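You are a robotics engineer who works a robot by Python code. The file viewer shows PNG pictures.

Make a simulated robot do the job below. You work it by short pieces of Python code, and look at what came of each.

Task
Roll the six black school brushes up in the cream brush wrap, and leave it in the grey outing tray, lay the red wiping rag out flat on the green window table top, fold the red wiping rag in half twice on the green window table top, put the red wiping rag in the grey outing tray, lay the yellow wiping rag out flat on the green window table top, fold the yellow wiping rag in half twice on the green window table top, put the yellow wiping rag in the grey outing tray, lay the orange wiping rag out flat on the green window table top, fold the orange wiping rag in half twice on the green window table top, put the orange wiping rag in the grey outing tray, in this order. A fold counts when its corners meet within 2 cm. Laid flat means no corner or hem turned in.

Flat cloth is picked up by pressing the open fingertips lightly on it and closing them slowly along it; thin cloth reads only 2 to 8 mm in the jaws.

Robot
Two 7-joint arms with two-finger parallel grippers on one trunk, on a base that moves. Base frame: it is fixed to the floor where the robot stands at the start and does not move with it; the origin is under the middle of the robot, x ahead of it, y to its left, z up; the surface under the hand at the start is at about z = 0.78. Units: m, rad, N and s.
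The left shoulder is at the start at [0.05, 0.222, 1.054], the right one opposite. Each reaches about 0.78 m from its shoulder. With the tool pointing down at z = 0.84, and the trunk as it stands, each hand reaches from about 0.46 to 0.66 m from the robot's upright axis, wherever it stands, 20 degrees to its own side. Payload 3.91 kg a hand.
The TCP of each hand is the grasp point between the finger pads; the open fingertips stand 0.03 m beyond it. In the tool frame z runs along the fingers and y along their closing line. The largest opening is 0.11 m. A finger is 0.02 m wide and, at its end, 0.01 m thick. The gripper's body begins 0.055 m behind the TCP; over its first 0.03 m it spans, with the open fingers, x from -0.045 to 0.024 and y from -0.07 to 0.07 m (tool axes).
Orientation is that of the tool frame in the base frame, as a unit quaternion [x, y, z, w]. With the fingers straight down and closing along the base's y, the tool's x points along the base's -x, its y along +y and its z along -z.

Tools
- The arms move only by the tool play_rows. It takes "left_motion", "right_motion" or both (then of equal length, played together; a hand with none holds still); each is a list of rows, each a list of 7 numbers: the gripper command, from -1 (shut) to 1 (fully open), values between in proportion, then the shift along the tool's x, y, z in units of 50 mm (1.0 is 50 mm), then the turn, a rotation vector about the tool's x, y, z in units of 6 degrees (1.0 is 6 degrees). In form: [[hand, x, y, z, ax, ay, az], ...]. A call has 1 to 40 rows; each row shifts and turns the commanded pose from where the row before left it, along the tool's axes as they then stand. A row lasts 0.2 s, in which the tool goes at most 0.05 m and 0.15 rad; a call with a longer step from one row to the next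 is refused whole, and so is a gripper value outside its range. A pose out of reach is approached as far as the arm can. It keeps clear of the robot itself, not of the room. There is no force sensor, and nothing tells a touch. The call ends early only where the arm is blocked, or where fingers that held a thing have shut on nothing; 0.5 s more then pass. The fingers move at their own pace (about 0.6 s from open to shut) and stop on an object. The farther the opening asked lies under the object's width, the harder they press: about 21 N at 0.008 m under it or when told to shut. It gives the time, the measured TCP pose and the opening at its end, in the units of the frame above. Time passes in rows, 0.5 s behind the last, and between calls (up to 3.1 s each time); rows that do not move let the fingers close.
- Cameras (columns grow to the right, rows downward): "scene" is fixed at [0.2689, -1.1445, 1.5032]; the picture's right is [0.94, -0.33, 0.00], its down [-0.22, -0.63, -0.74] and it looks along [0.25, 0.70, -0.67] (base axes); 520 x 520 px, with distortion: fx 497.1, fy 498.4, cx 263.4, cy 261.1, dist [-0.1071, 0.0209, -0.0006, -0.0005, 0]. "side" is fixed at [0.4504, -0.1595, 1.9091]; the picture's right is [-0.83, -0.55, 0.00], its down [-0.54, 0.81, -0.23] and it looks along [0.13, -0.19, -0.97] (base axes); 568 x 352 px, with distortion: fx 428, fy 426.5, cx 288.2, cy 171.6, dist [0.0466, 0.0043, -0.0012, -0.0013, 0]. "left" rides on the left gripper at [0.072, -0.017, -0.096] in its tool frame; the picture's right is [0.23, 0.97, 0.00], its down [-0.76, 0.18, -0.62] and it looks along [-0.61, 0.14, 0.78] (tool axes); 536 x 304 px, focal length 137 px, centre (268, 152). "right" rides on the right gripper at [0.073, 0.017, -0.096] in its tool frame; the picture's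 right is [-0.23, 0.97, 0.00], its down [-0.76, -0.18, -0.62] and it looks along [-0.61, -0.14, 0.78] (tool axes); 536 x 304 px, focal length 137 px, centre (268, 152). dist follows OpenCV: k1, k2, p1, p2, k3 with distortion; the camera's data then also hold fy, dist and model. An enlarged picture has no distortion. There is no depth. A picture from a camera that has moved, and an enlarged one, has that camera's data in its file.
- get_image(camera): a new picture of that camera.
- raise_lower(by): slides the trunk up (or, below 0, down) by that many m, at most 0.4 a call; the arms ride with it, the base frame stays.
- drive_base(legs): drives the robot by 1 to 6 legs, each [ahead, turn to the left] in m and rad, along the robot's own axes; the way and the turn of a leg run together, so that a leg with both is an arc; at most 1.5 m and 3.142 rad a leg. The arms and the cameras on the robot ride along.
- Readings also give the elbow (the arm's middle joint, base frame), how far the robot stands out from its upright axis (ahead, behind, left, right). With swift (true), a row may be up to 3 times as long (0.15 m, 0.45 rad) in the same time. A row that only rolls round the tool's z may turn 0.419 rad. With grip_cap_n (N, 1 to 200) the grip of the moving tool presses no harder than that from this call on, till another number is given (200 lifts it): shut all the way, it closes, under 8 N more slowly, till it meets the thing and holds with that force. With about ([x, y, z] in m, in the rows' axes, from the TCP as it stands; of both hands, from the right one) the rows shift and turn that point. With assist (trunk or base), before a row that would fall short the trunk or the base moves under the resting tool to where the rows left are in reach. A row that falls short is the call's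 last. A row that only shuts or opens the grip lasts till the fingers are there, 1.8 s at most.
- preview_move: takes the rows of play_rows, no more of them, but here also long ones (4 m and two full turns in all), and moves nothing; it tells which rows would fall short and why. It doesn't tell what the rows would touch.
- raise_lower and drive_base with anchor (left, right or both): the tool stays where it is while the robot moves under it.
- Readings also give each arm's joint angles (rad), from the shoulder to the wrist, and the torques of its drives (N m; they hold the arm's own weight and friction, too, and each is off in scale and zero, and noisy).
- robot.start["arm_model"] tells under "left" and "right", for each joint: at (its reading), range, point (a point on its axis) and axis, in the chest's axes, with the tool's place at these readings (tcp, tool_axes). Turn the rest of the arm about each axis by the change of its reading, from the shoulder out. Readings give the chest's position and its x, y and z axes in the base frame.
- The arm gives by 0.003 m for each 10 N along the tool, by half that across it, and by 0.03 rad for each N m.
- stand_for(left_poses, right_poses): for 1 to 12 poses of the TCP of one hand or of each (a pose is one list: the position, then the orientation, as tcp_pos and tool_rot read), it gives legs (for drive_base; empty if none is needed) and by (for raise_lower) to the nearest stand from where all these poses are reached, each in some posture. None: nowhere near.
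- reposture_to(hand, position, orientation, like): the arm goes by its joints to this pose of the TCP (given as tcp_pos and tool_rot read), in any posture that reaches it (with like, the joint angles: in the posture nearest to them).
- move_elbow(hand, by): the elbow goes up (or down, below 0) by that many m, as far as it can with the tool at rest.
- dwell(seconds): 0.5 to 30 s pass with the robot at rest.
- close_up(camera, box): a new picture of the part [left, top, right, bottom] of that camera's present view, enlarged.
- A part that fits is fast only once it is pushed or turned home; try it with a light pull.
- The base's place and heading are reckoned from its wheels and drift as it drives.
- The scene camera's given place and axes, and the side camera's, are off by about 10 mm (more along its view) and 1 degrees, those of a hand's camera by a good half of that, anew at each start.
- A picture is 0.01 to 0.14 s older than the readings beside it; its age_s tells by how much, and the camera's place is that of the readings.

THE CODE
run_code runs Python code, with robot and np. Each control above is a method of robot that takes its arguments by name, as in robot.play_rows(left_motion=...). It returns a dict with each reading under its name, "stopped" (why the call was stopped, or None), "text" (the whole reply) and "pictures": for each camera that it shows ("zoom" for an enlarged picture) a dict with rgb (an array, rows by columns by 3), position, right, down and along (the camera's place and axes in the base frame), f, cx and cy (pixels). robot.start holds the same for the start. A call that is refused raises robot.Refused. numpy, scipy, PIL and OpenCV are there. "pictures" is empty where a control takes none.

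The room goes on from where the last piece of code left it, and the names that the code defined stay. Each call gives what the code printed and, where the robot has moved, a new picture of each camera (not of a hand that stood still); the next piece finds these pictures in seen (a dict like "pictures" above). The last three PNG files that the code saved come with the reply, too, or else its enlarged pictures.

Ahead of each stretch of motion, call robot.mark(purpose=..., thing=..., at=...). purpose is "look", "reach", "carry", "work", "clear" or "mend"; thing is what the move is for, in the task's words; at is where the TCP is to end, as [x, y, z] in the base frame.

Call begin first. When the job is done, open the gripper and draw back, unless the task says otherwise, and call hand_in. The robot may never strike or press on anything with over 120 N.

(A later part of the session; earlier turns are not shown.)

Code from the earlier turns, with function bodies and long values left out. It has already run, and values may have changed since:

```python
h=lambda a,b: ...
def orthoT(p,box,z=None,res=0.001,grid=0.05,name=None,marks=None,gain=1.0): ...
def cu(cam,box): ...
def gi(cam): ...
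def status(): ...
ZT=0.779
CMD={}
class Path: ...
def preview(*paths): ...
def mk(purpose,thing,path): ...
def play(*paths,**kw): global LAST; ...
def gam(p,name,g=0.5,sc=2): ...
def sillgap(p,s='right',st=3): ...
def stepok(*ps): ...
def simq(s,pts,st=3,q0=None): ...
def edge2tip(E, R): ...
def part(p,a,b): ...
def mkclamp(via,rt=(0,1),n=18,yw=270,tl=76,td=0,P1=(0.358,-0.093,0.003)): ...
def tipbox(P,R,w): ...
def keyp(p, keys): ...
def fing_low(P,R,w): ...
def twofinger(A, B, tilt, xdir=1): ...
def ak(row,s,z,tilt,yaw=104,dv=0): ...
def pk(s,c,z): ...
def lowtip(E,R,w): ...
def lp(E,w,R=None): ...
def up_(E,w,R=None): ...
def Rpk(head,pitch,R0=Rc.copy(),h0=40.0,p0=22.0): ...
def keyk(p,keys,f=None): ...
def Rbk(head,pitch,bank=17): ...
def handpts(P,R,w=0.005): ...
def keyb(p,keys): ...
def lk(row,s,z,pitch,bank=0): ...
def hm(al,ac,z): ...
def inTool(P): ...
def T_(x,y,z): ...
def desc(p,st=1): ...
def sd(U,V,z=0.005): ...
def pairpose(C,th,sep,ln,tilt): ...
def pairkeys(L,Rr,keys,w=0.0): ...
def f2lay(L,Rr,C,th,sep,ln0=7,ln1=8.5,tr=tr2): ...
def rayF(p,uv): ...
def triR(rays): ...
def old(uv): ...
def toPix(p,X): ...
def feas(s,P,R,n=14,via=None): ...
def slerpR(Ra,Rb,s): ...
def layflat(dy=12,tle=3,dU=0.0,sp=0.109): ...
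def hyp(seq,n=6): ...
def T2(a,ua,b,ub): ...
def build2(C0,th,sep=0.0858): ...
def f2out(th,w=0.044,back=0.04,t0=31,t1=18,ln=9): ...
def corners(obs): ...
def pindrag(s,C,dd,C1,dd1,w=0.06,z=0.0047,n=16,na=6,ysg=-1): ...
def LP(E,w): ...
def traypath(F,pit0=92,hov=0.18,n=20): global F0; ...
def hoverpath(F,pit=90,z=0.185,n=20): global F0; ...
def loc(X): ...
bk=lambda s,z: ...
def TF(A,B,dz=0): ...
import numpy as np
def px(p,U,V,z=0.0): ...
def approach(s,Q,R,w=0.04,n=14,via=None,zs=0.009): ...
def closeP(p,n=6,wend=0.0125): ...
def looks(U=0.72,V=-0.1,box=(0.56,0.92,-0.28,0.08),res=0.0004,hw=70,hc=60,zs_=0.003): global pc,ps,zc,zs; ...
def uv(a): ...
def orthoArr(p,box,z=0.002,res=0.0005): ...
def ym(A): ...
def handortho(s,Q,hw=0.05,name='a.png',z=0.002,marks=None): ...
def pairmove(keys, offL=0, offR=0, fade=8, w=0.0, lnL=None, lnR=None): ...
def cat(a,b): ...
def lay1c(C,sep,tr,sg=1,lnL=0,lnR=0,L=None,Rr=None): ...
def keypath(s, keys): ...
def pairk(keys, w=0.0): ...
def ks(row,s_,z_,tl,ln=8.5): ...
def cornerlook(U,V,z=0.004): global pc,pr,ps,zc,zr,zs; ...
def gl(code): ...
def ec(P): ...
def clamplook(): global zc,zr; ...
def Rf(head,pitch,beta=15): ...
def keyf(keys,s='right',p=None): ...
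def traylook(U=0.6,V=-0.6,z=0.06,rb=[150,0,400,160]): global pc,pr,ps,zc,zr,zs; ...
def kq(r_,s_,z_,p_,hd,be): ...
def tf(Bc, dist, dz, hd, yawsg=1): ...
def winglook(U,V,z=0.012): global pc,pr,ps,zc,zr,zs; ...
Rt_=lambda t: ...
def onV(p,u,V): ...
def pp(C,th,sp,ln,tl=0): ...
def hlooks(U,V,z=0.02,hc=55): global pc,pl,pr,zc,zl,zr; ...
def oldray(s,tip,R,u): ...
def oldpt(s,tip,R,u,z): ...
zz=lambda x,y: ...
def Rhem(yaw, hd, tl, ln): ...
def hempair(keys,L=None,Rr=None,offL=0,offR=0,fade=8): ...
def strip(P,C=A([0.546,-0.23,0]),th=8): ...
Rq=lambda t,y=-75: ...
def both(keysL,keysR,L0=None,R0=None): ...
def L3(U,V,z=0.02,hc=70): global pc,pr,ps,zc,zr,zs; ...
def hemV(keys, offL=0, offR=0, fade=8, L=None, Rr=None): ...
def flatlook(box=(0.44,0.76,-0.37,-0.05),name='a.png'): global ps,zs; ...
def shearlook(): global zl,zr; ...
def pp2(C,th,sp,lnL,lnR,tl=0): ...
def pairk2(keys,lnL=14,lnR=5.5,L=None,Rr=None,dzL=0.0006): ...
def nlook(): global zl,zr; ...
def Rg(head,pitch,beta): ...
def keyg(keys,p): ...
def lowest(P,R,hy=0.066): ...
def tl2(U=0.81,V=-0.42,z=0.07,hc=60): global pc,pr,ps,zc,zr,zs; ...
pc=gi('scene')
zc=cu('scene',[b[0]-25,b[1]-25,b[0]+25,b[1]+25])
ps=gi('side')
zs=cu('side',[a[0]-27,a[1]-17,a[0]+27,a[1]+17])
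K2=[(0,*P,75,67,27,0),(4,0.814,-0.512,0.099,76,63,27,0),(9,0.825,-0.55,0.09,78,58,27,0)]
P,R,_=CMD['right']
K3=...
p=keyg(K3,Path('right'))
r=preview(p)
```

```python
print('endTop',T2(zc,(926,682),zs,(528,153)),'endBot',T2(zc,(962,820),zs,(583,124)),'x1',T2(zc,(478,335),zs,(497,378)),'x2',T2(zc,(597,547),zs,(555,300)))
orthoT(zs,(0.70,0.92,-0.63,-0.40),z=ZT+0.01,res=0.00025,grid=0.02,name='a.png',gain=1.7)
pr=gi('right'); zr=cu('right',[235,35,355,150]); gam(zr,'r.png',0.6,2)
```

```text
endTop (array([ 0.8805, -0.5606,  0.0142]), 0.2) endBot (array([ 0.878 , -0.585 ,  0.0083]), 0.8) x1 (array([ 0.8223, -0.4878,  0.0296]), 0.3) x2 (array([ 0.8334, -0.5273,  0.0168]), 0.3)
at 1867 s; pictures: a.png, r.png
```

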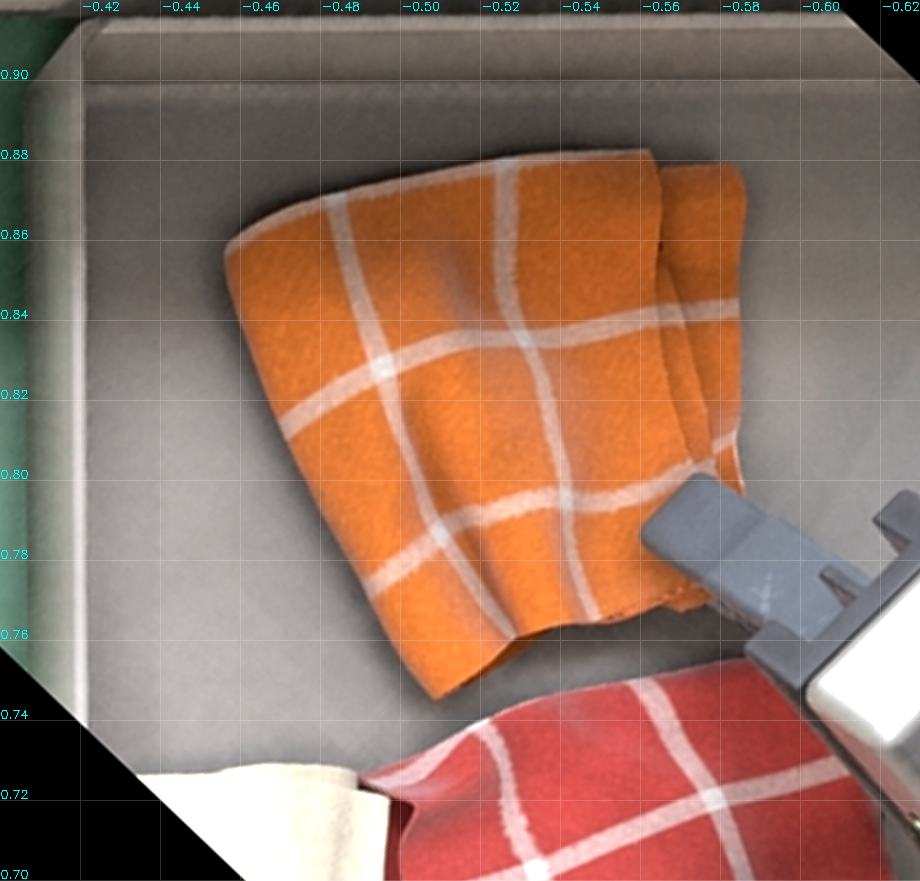

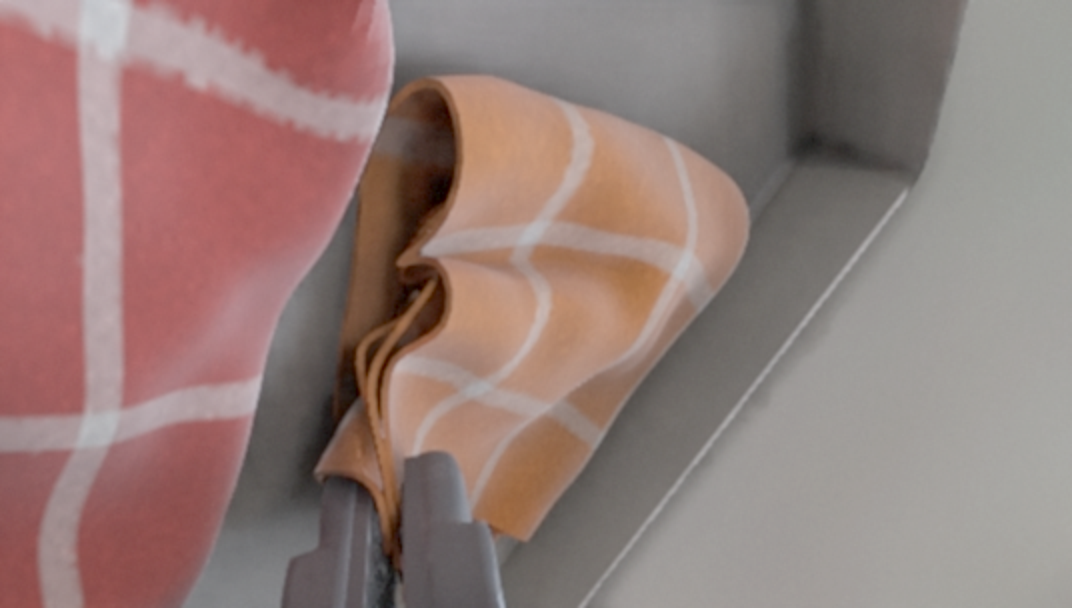

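```python
P,R,_=CMD['right']
K4=[(0,*P,65,52,27,0),(4,0.784,-0.583,0.029,66,54,27,0),(8,0.785,-0.599,0.027,67,56,27,0)]
p=keyg(K4,Path('right')); print(stepok(p)); r=preview(p); print(lowest(*p.end[:2]))
def rimgap(P,R,hy=0.066):
    pts=[(x,y,z) for x in np.linspace(-0.026,0.026,7) for y in np.linspace(-hy,hy,13) for z in np.linspace(-0.085,-0.135,6)]
    X=P+np.array(pts)@R.T; return float(np.hypot(np.maximum(np.abs(X[:,1]+0.676)-0.005,0),np.maximum(X[:,2]-0.041,0)).min())
print([round(rimgap(P,R),3) for P,R,_ in p.pts])
if 'short' not in r['text'] and min(rimgap(P,R) for P,R,_ in p.pts)>0.008:
    mk('carry','orange wiping rag',p); play(p); tl2(0.82,-0.53,0.02,50); orthoT(zs,(0.70,0.92,-0.64,-0.41),z=ZT+0.01,res=0.00025,grid=0.02,name='o1.png',gain=1.7); zr=cu('right',[235,35,355,150]); gam(zr,'r.png',0.6,2)
```

```text
max step 0.01 0.005
True
8 rows: every row is in reach
[[ 0.693 -0.658  0.043]
 [ 0.73  -0.688  0.063]
 [ 0.647 -0.582  0.075]]
[0.022, 0.02, 0.019, 0.018, 0.016, 0.015, 0.013, 0.011, 0.009]
right tip [ 0.7848 -0.5989  0.0273] err mm [-0.2  0.1  0.3] rot err [ 0.1 -0.2  0. ] w 0.0043 q [ 1.37  1.04 -1.55  1.16 -1.27  0.7  -2.66] tq [12.02, 1.87, 6.46, 0.52]
at 1869 s; pictures: scene, right, side, sc.png, o1.png, r.png
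```

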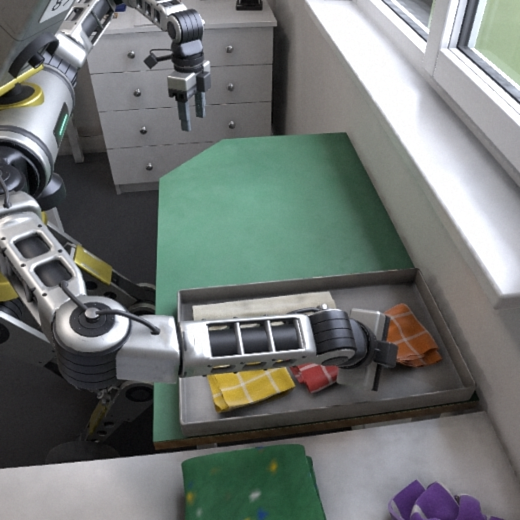

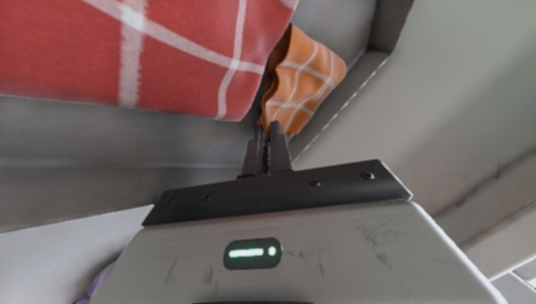

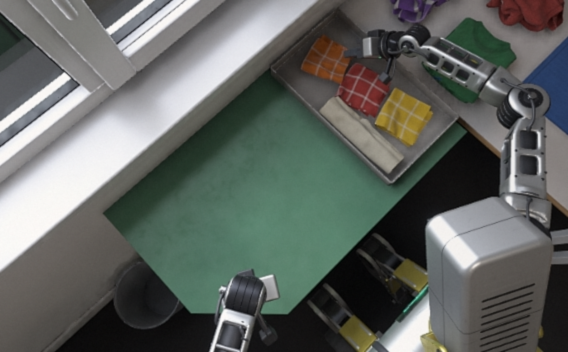

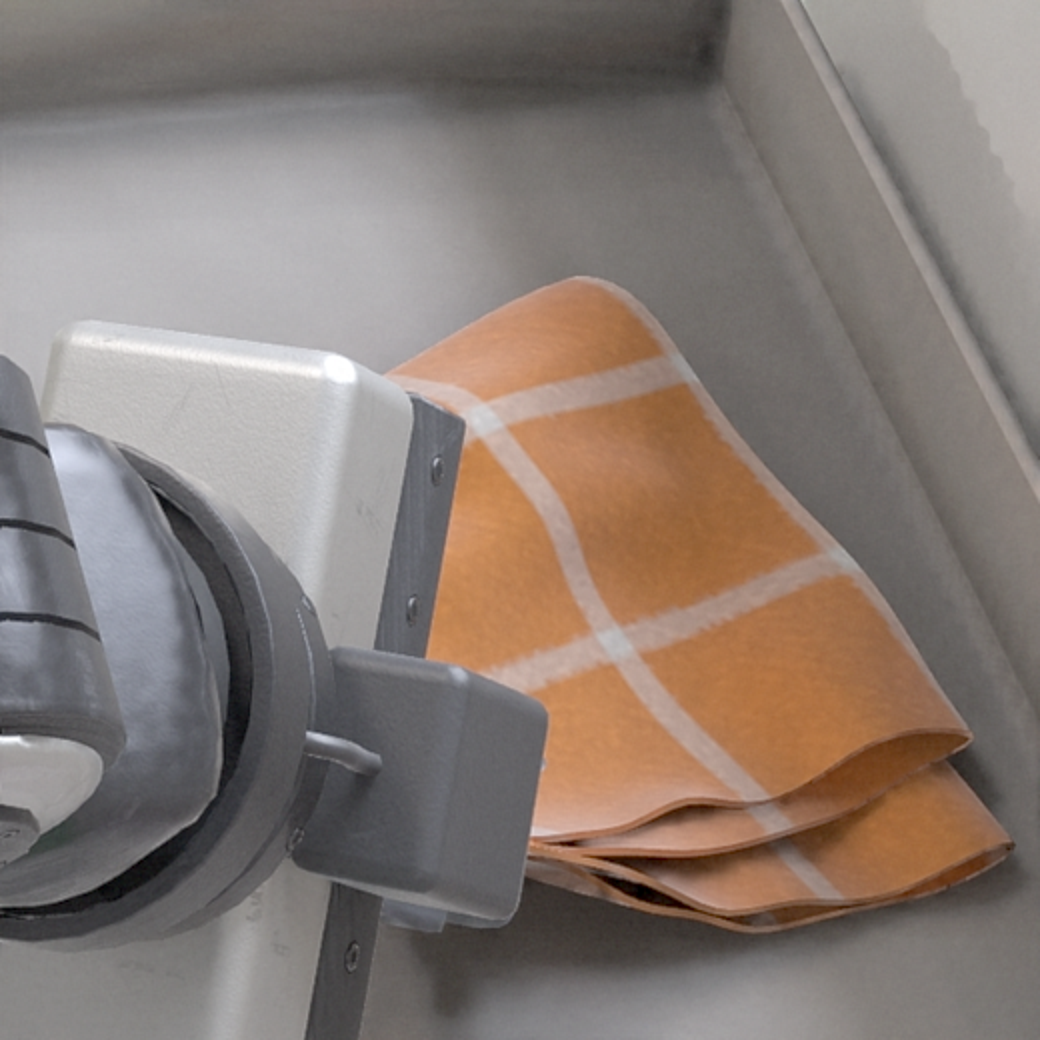

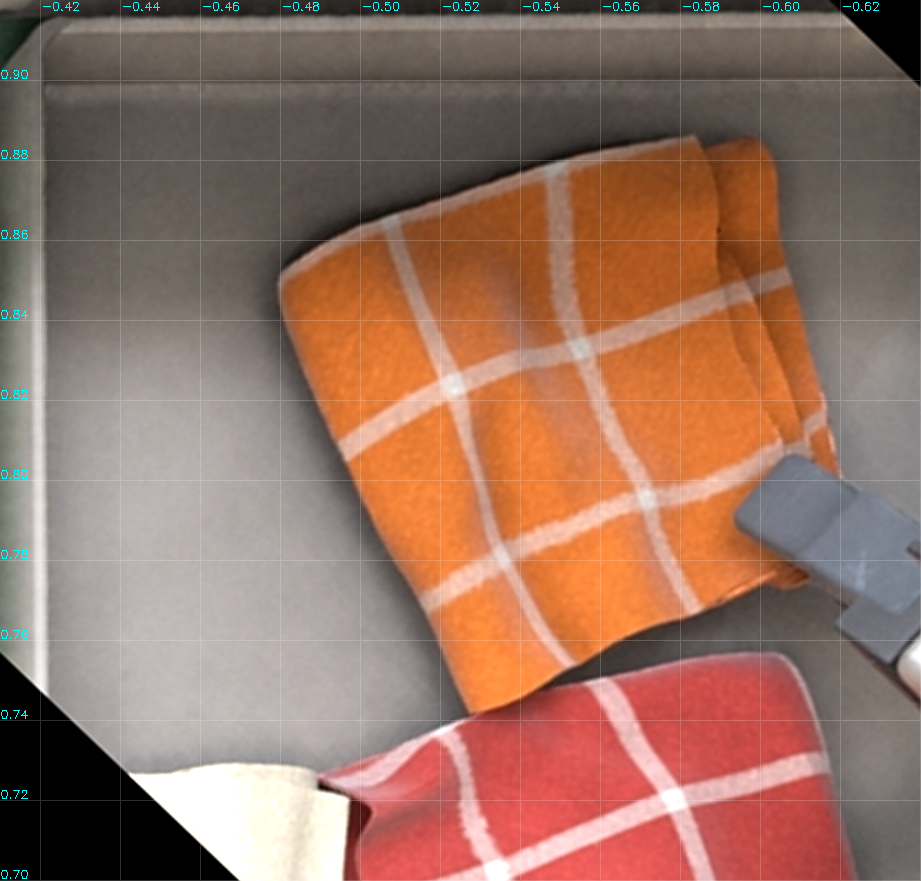

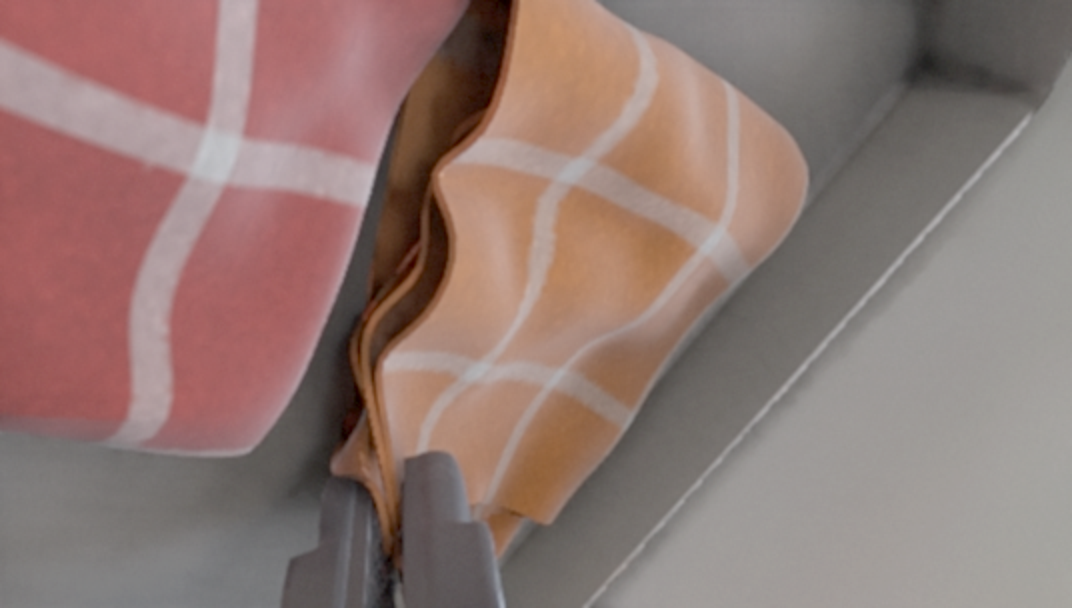

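```python
import inspect
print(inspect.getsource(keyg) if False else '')
try:
    status()
except Exception as e: print('status',e)
print(CMD)
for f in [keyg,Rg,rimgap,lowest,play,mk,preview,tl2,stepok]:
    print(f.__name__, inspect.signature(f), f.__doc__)
```

```text

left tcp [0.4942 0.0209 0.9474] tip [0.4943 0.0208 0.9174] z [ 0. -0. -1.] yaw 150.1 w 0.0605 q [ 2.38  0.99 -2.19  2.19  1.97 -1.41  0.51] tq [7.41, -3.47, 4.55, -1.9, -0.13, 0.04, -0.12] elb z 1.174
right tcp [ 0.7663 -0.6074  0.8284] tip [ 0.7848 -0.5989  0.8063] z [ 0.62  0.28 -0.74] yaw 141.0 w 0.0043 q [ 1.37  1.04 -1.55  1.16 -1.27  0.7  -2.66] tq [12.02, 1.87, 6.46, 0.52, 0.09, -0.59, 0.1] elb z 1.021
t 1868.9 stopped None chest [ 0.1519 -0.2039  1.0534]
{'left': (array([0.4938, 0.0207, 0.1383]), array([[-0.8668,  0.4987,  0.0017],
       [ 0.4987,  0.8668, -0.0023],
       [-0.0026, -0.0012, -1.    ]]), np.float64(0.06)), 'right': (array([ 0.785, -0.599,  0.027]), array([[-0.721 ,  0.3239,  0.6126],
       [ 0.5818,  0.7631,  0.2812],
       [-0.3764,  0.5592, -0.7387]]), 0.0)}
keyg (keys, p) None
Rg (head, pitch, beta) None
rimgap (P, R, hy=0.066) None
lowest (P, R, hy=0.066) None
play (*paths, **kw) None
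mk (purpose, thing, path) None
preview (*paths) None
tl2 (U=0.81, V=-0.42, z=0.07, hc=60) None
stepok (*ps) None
at 1869 s; pictures: none, as the robot has not moved
```

```python
tl2(0.82,-0.55,0.02,50)
```

```text
at 1869 s; pictures: sc.png, o1.png, r.png
```

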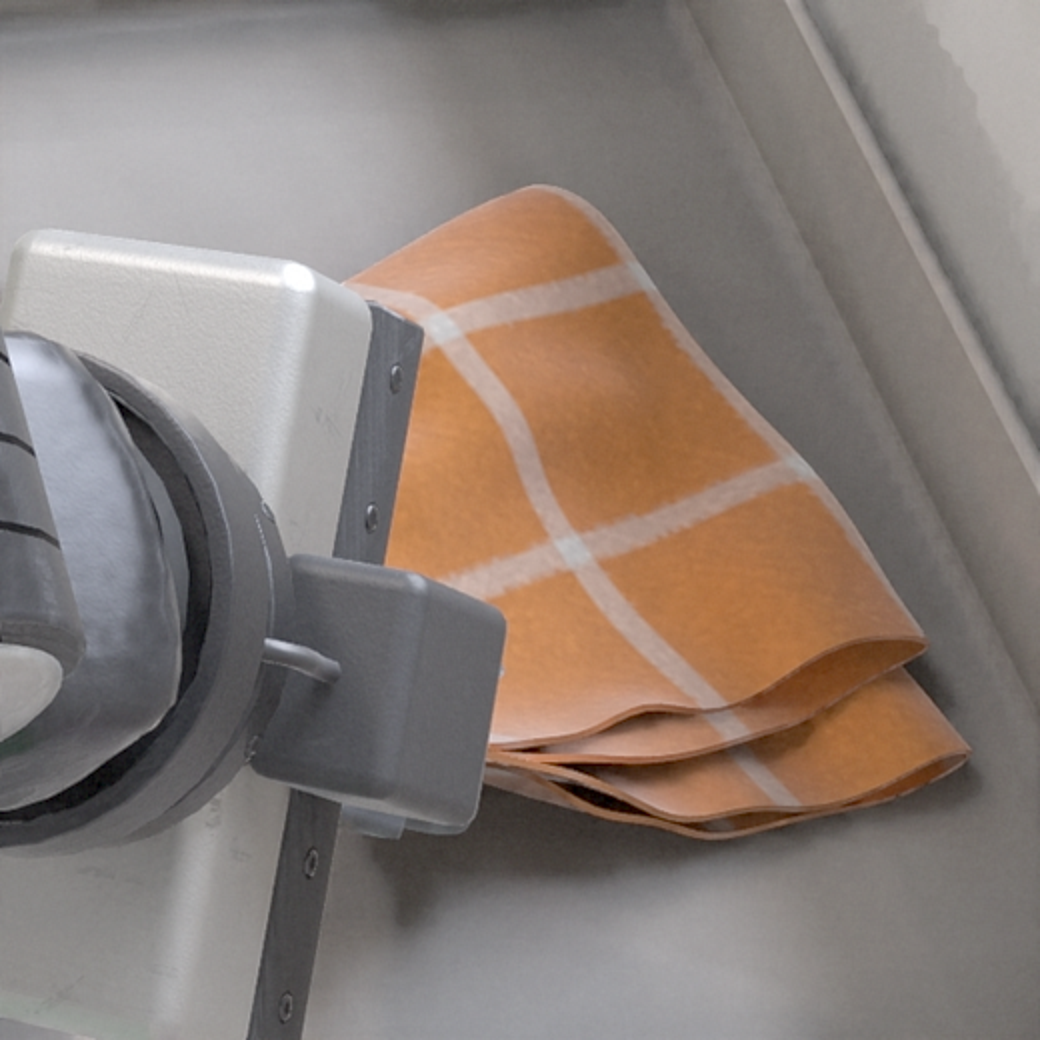

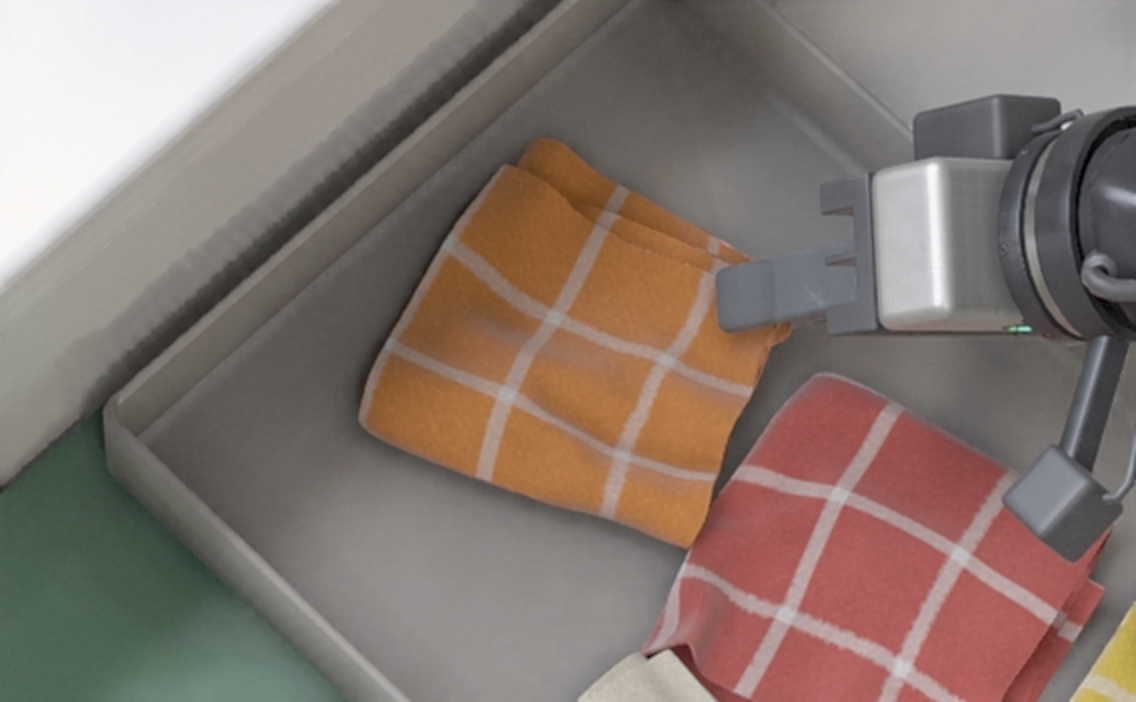

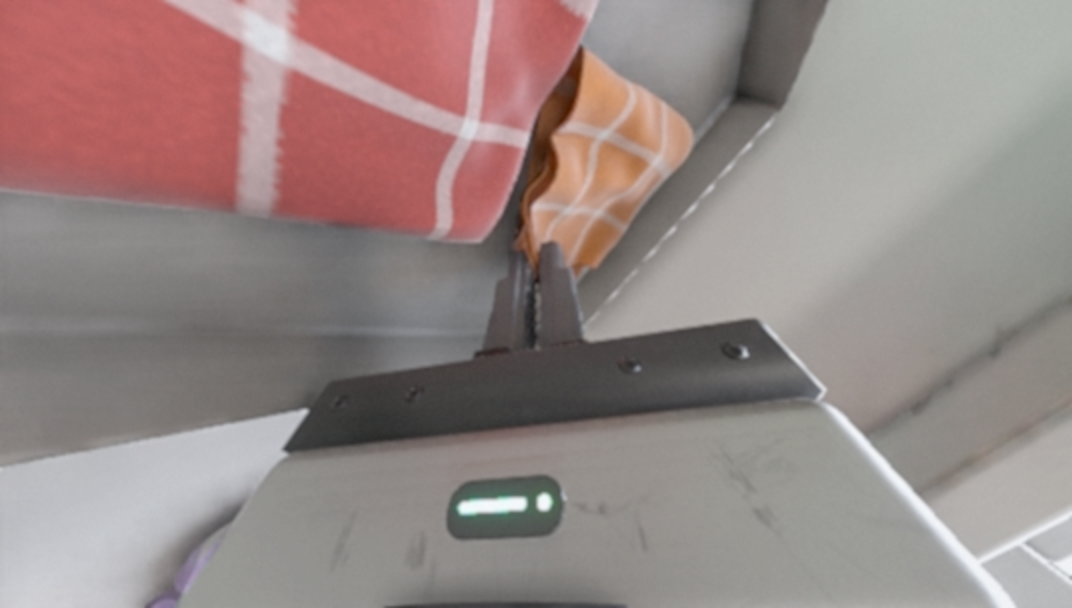

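```python
P0=np.array([0.785,-0.599,0.027])
def kk(row,s,z,w,hd=67,pt=56,be=27,ang=52):
    q=P0[:2]-s*uv(ang)[:2]; return (row,q[0],q[1],P0[2]+z,hd,pt,be,w)
keys=[kk(0,0,0,0.008),kk(1,0,0,0.016),kk(2,0.001,0.0,0.024),kk(3,0.007,0.004,0.026),kk(4,0.015,0.011,0.026),kk(5,0.025,0.021,0.026),kk(6,0.035,0.033,0.026),kk(7,0.043,0.049,0.026),kk(8,0.05,0.07,0.03),kk(9,0.056,0.09,0.034)]
p=keyg(keys,Path('right'))
for P,R,w in p.pts: print(P.round(3),round(w,3),round(rimgap(P,R),4),lowest(P,R)[0])
stepok(p); r=preview(p)
```

```text
[ 0.785 -0.599  0.027] 0.0 0.0091 [ 0.693 -0.658  0.043]
[ 0.785 -0.599  0.027] 0.016 0.0091 [ 0.693 -0.658  0.043]
[ 0.784 -0.6    0.027] 0.024 0.0088 [ 0.692 -0.659  0.043]
[ 0.781 -0.605  0.031] 0.026 0.0095 [ 0.688 -0.664  0.047]
[ 0.776 -0.611  0.038] 0.026 0.0131 [ 0.684 -0.67   0.054]
[ 0.77  -0.619  0.048] 0.026 0.0231 [ 0.677 -0.678  0.064]
[ 0.763 -0.627  0.06 ] 0.026 0.0354 [ 0.671 -0.686  0.076]
[ 0.759 -0.633  0.076] 0.026 0.0523 [ 0.666 -0.692  0.092]
[ 0.754 -0.638  0.097] 0.03 0.074 [ 0.662 -0.698  0.113]
[ 0.751 -0.643  0.117] 0.034 0.0945 [ 0.658 -0.702  0.133]
max step 0 0.022
9 rows: every row is in reach
at 1869 s; pictures: scene, side
```

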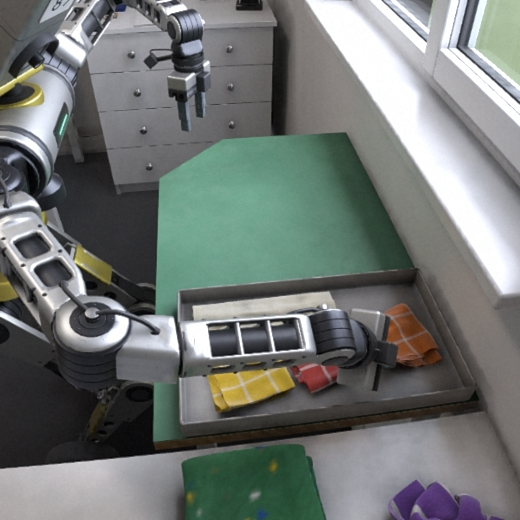

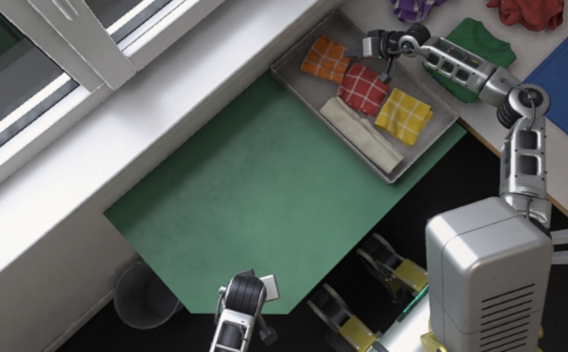

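```python
mk('clear','orange wiping rag',p); play(p); tl2(0.82,-0.55,0.02,50)
```

```text
right tip [ 0.7497 -0.6437  0.117 ] err mm [-0.9 -0.6  0. ] rot err [ 0.1  0.  -0.1] w 0.0344 q [ 1.51  1.21 -1.47  1.25 -1.28  0.93 -2.66] tq [11.34, 1.0, 6.83, 0.74]
at 1872 s; pictures: scene, right, side, sc.png, o1.png, r.png
```

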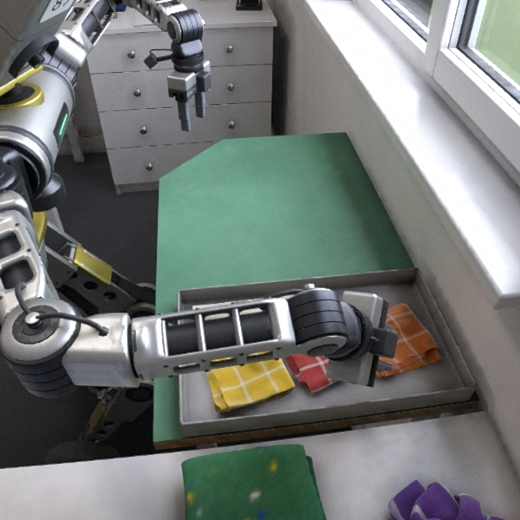

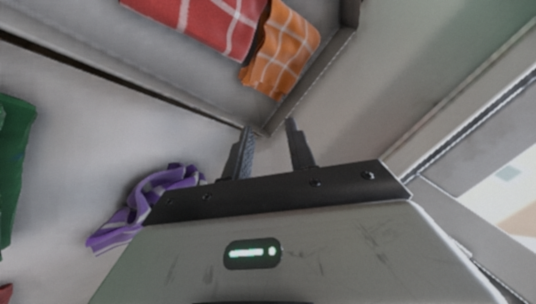

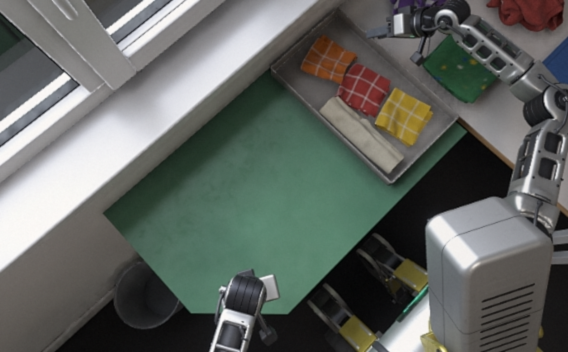

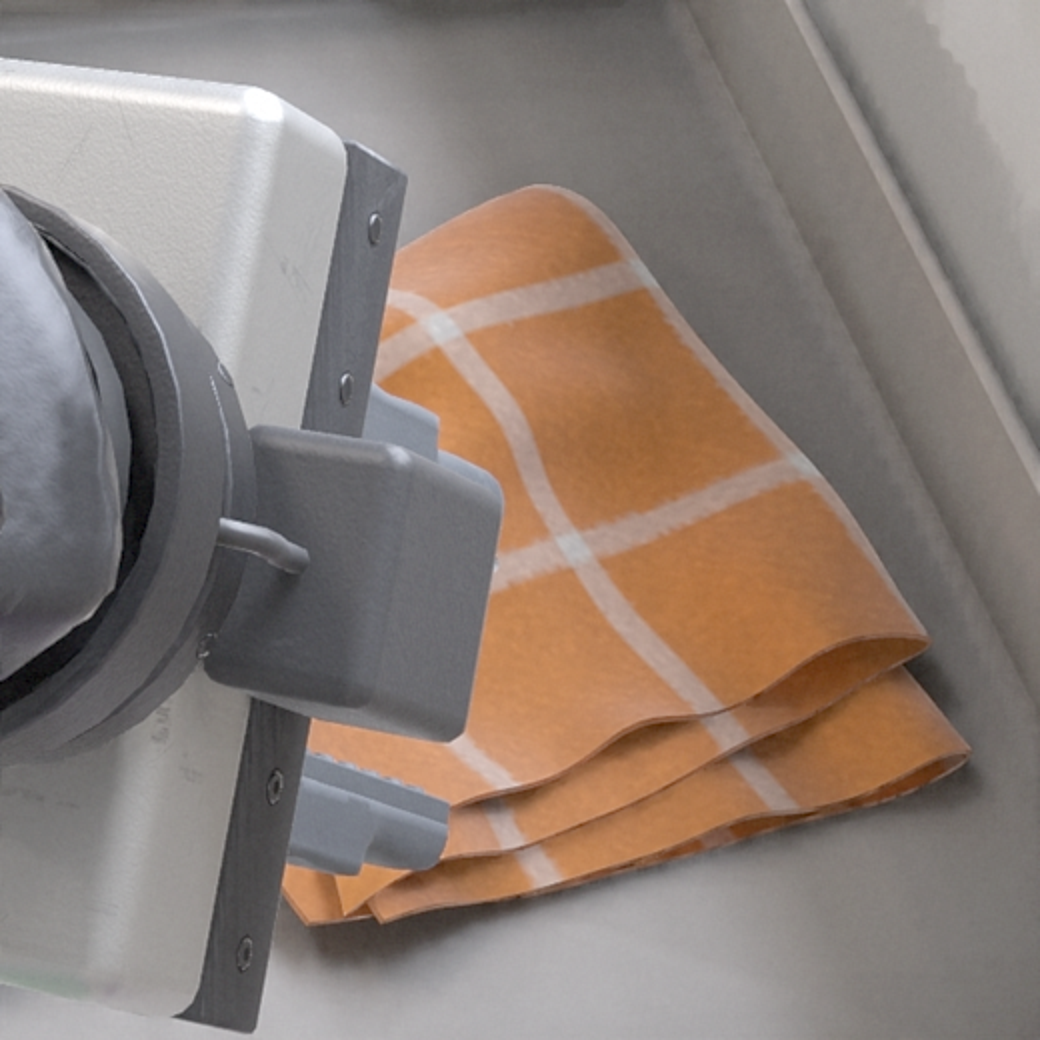

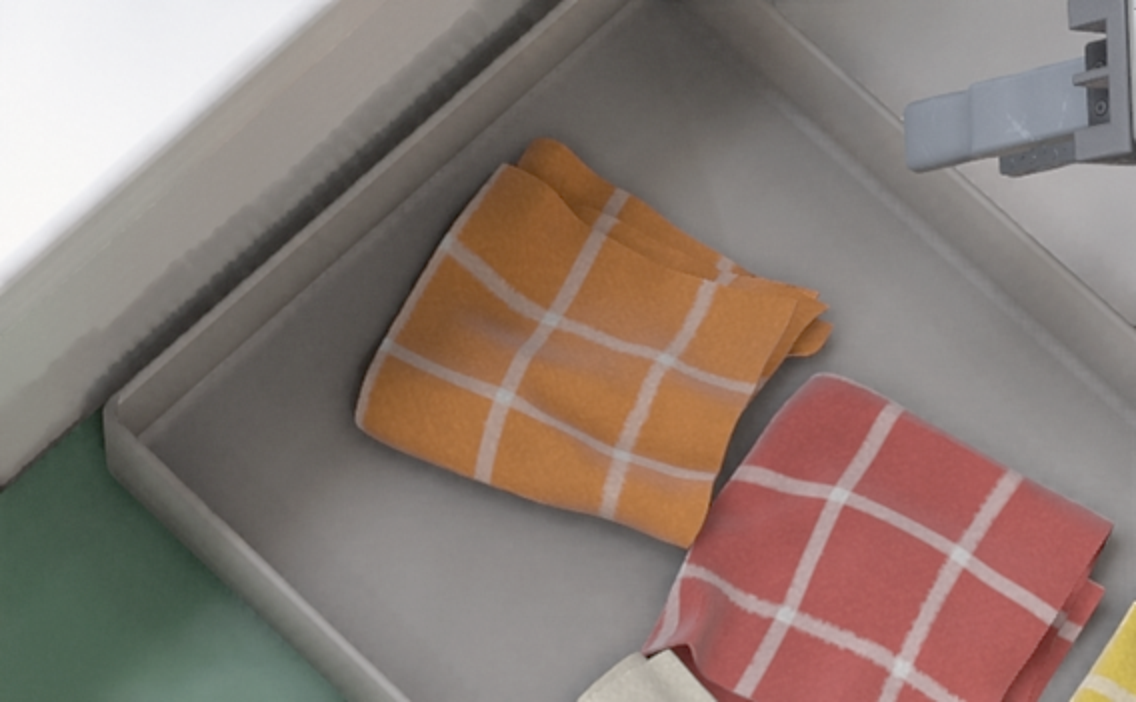

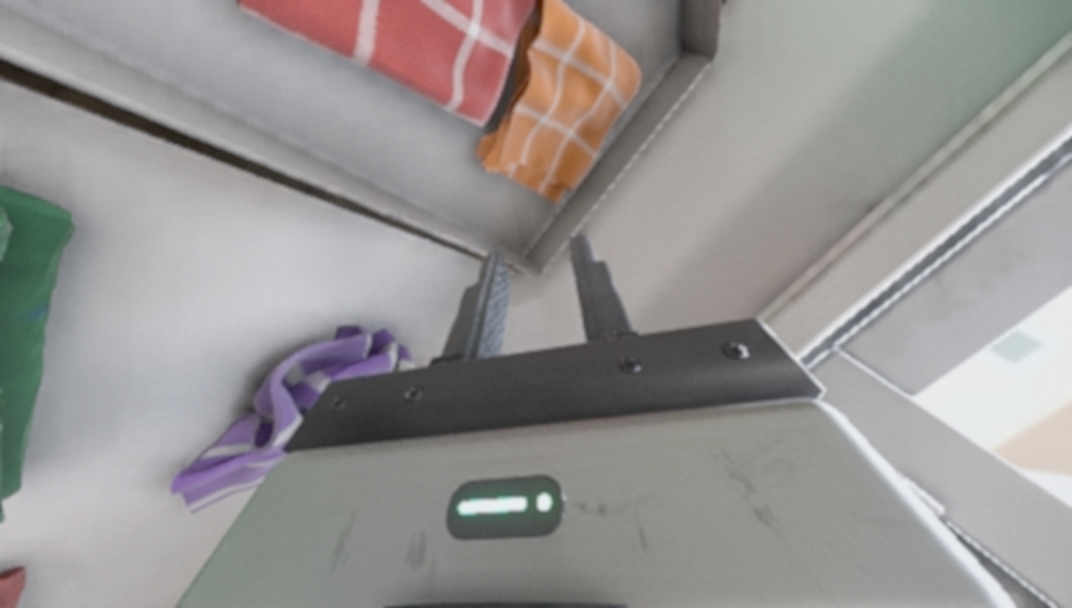

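```python
a=px(ps,0.775,-0.612,0.01); z1=cu('side',[a[0]-24,a[1]-15,a[0]+24,a[1]+15]); gam(z1,'a.png',0.65,2)
b=px(pc,0.785,-0.612,0.01); z2=cu('scene',[b[0]-22,b[1]-22,b[0]+22,b[1]+22]); gam(z2,'b.png',0.65,2)
c=px(pr,0.785,-0.60,0.01); z3=cu('right',[c[0]-45,c[1]-28,c[0]+45,c[1]+28]); gam(z3,'c.png',0.65,2)
print(T2(zc,(928,642),zs,(508,165)),T2(zc,(970,750),zs,(545,138)))
```

```text
(array([ 0.8835, -0.5818,  0.0154]), 0.3) (array([ 0.884 , -0.6006,  0.0108]), 0.6)
at 1872 s; pictures: a.png, b.png, c.png
```

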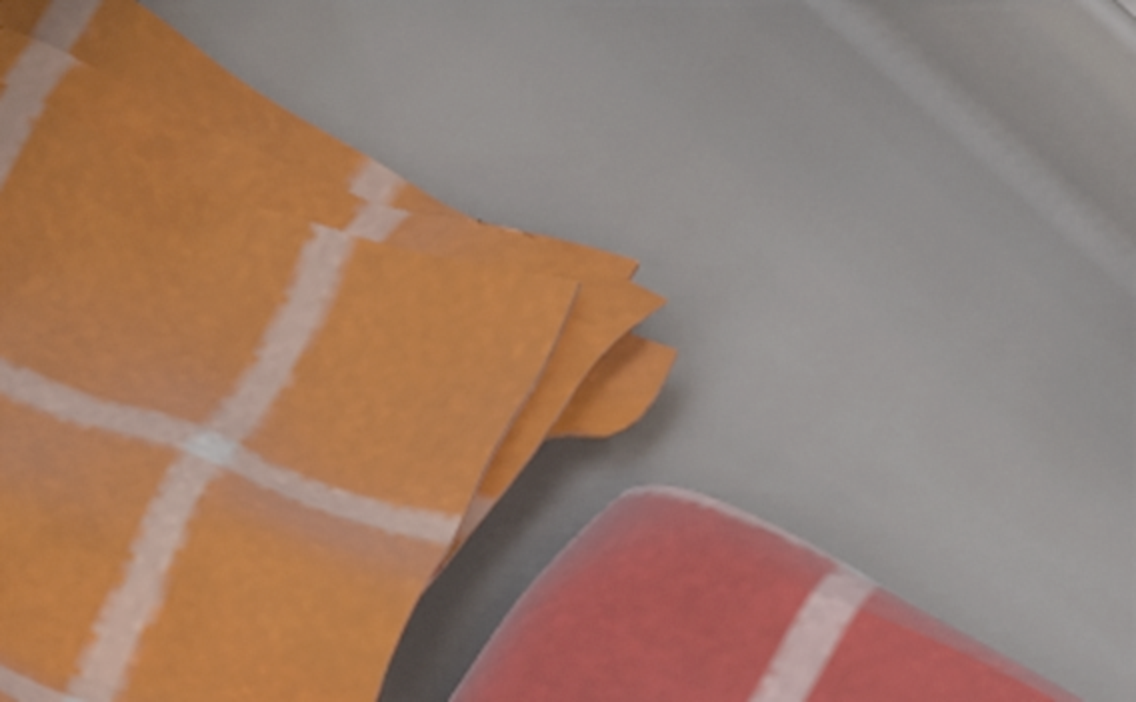

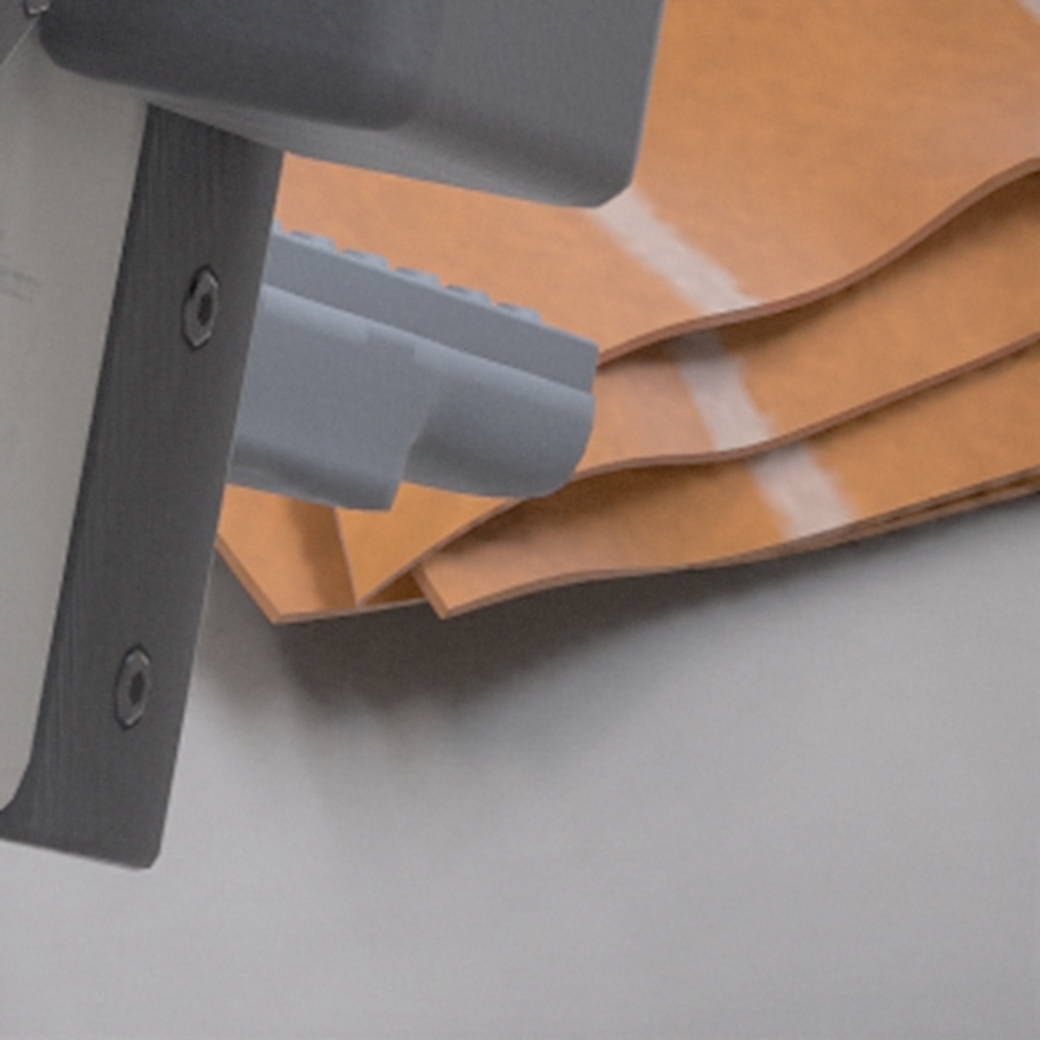

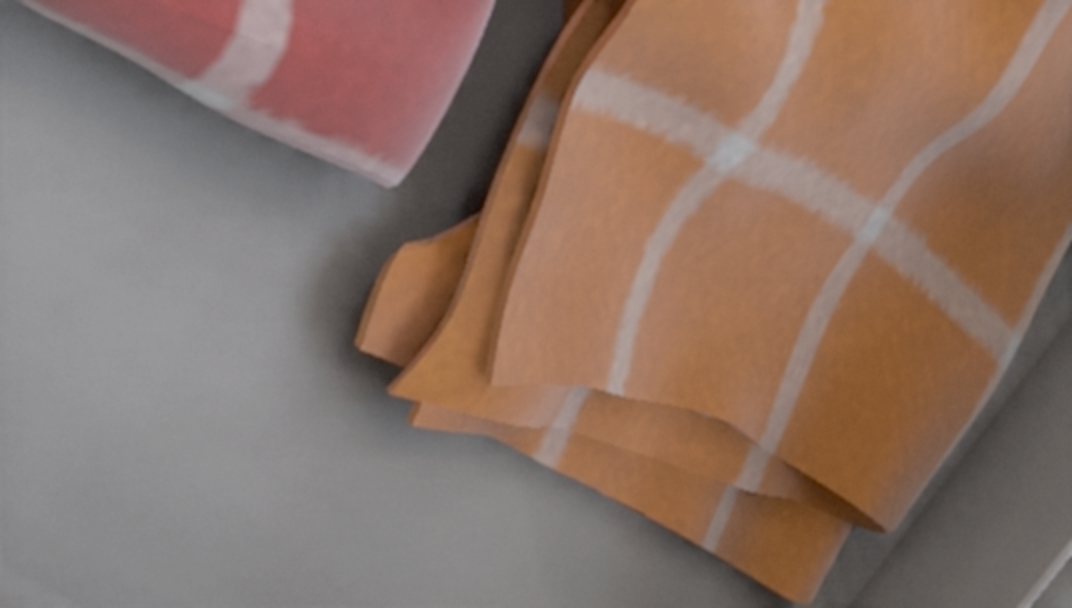

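```python
X=corners({'c1':[(z1,(579,283)),(z3,(491,385))],
 'c2':[(z1,(666,301)),(z2,(358,603)),(z3,(388,393))],
 'c3':[(z1,(638,262)),(z2,(445,616)),(z3,(410,426))],
 'c4':[(z1,(678,351)),(z2,(277,622)),(z3,(355,347))]})
X=corners({'c2':[(z1,(666,301)),(z2,(358,603))],
 'c3':[(z1,(638,262)),(z2,(445,616))],
 'c4':[(z1,(678,351)),(z2,(277,622))]})
X=corners({'top':[(zc,(928,642)),(zs,(508,165)),(z3,(888,530))],'bot':[(zc,(970,750)),(zs,(545,138)),(z3,(808,602))]})
```

```text
c1 [ 0.7769 -0.6142  0.0209] [0.5 0.5]
c2 [ 0.7689 -0.6229  0.0157] [0.8 1.  1.5]
c3 [ 0.775  -0.6244  0.0153] [0.8 0.9 1.3]
c4 [ 0.7642 -0.6211  0.0114] [1.  1.  1.7]
c1 c2 12.9
c1 c3 11.8
c1 c4 17.3
c2 c3 6.3
c2 c4 6.6
c3 c4 11.9
c2 [ 0.7692 -0.6225  0.0169] [0.2 0.2]
c3 [ 0.7752 -0.624   0.0164] [0.3 0.3]
c4 [ 0.7646 -0.6209  0.0128] [0.2 0.2]
c2 c3 6.2
c2 c4 6.4
c3 c4 11.7
top [ 0.8835 -0.5818  0.0147] [0.6 0.3 0.6]
bot [ 0.8841 -0.601   0.0097] [1.2 0.3 1. ]
top bot 19.9
at 1872 s; pictures: none, as the robot has not moved
```

```python
ps=gi('side'); a=px(ps,0.665,-0.56,0.01); z4=cu('side',[a[0]-60,a[1]-38,a[0]+60,a[1]+38]); gam(z4,'a.png',0.65,2)
pc=gi('scene'); b=px(pc,0.62,-0.59,0.01); z5=cu('scene',[b[0]-70,b[1]-70,b[0]+70,b[1]+70]); gam(z5,'b.png',0.65,2)
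a=px(ps,0.67,-0.55,0.01); z6=cu('side',[a[0]-125,a[1]-85,a[0]+125,a[1]+95]); 
im=orthoT(z6,(0.43,0.92,-0.70,-0.39),z=ZT+0.012,res=0.0005,grid=0.05,name='c.png',gain=1.5)
```

```text
at 1872 s; pictures: a.png, b.png, c.png
```

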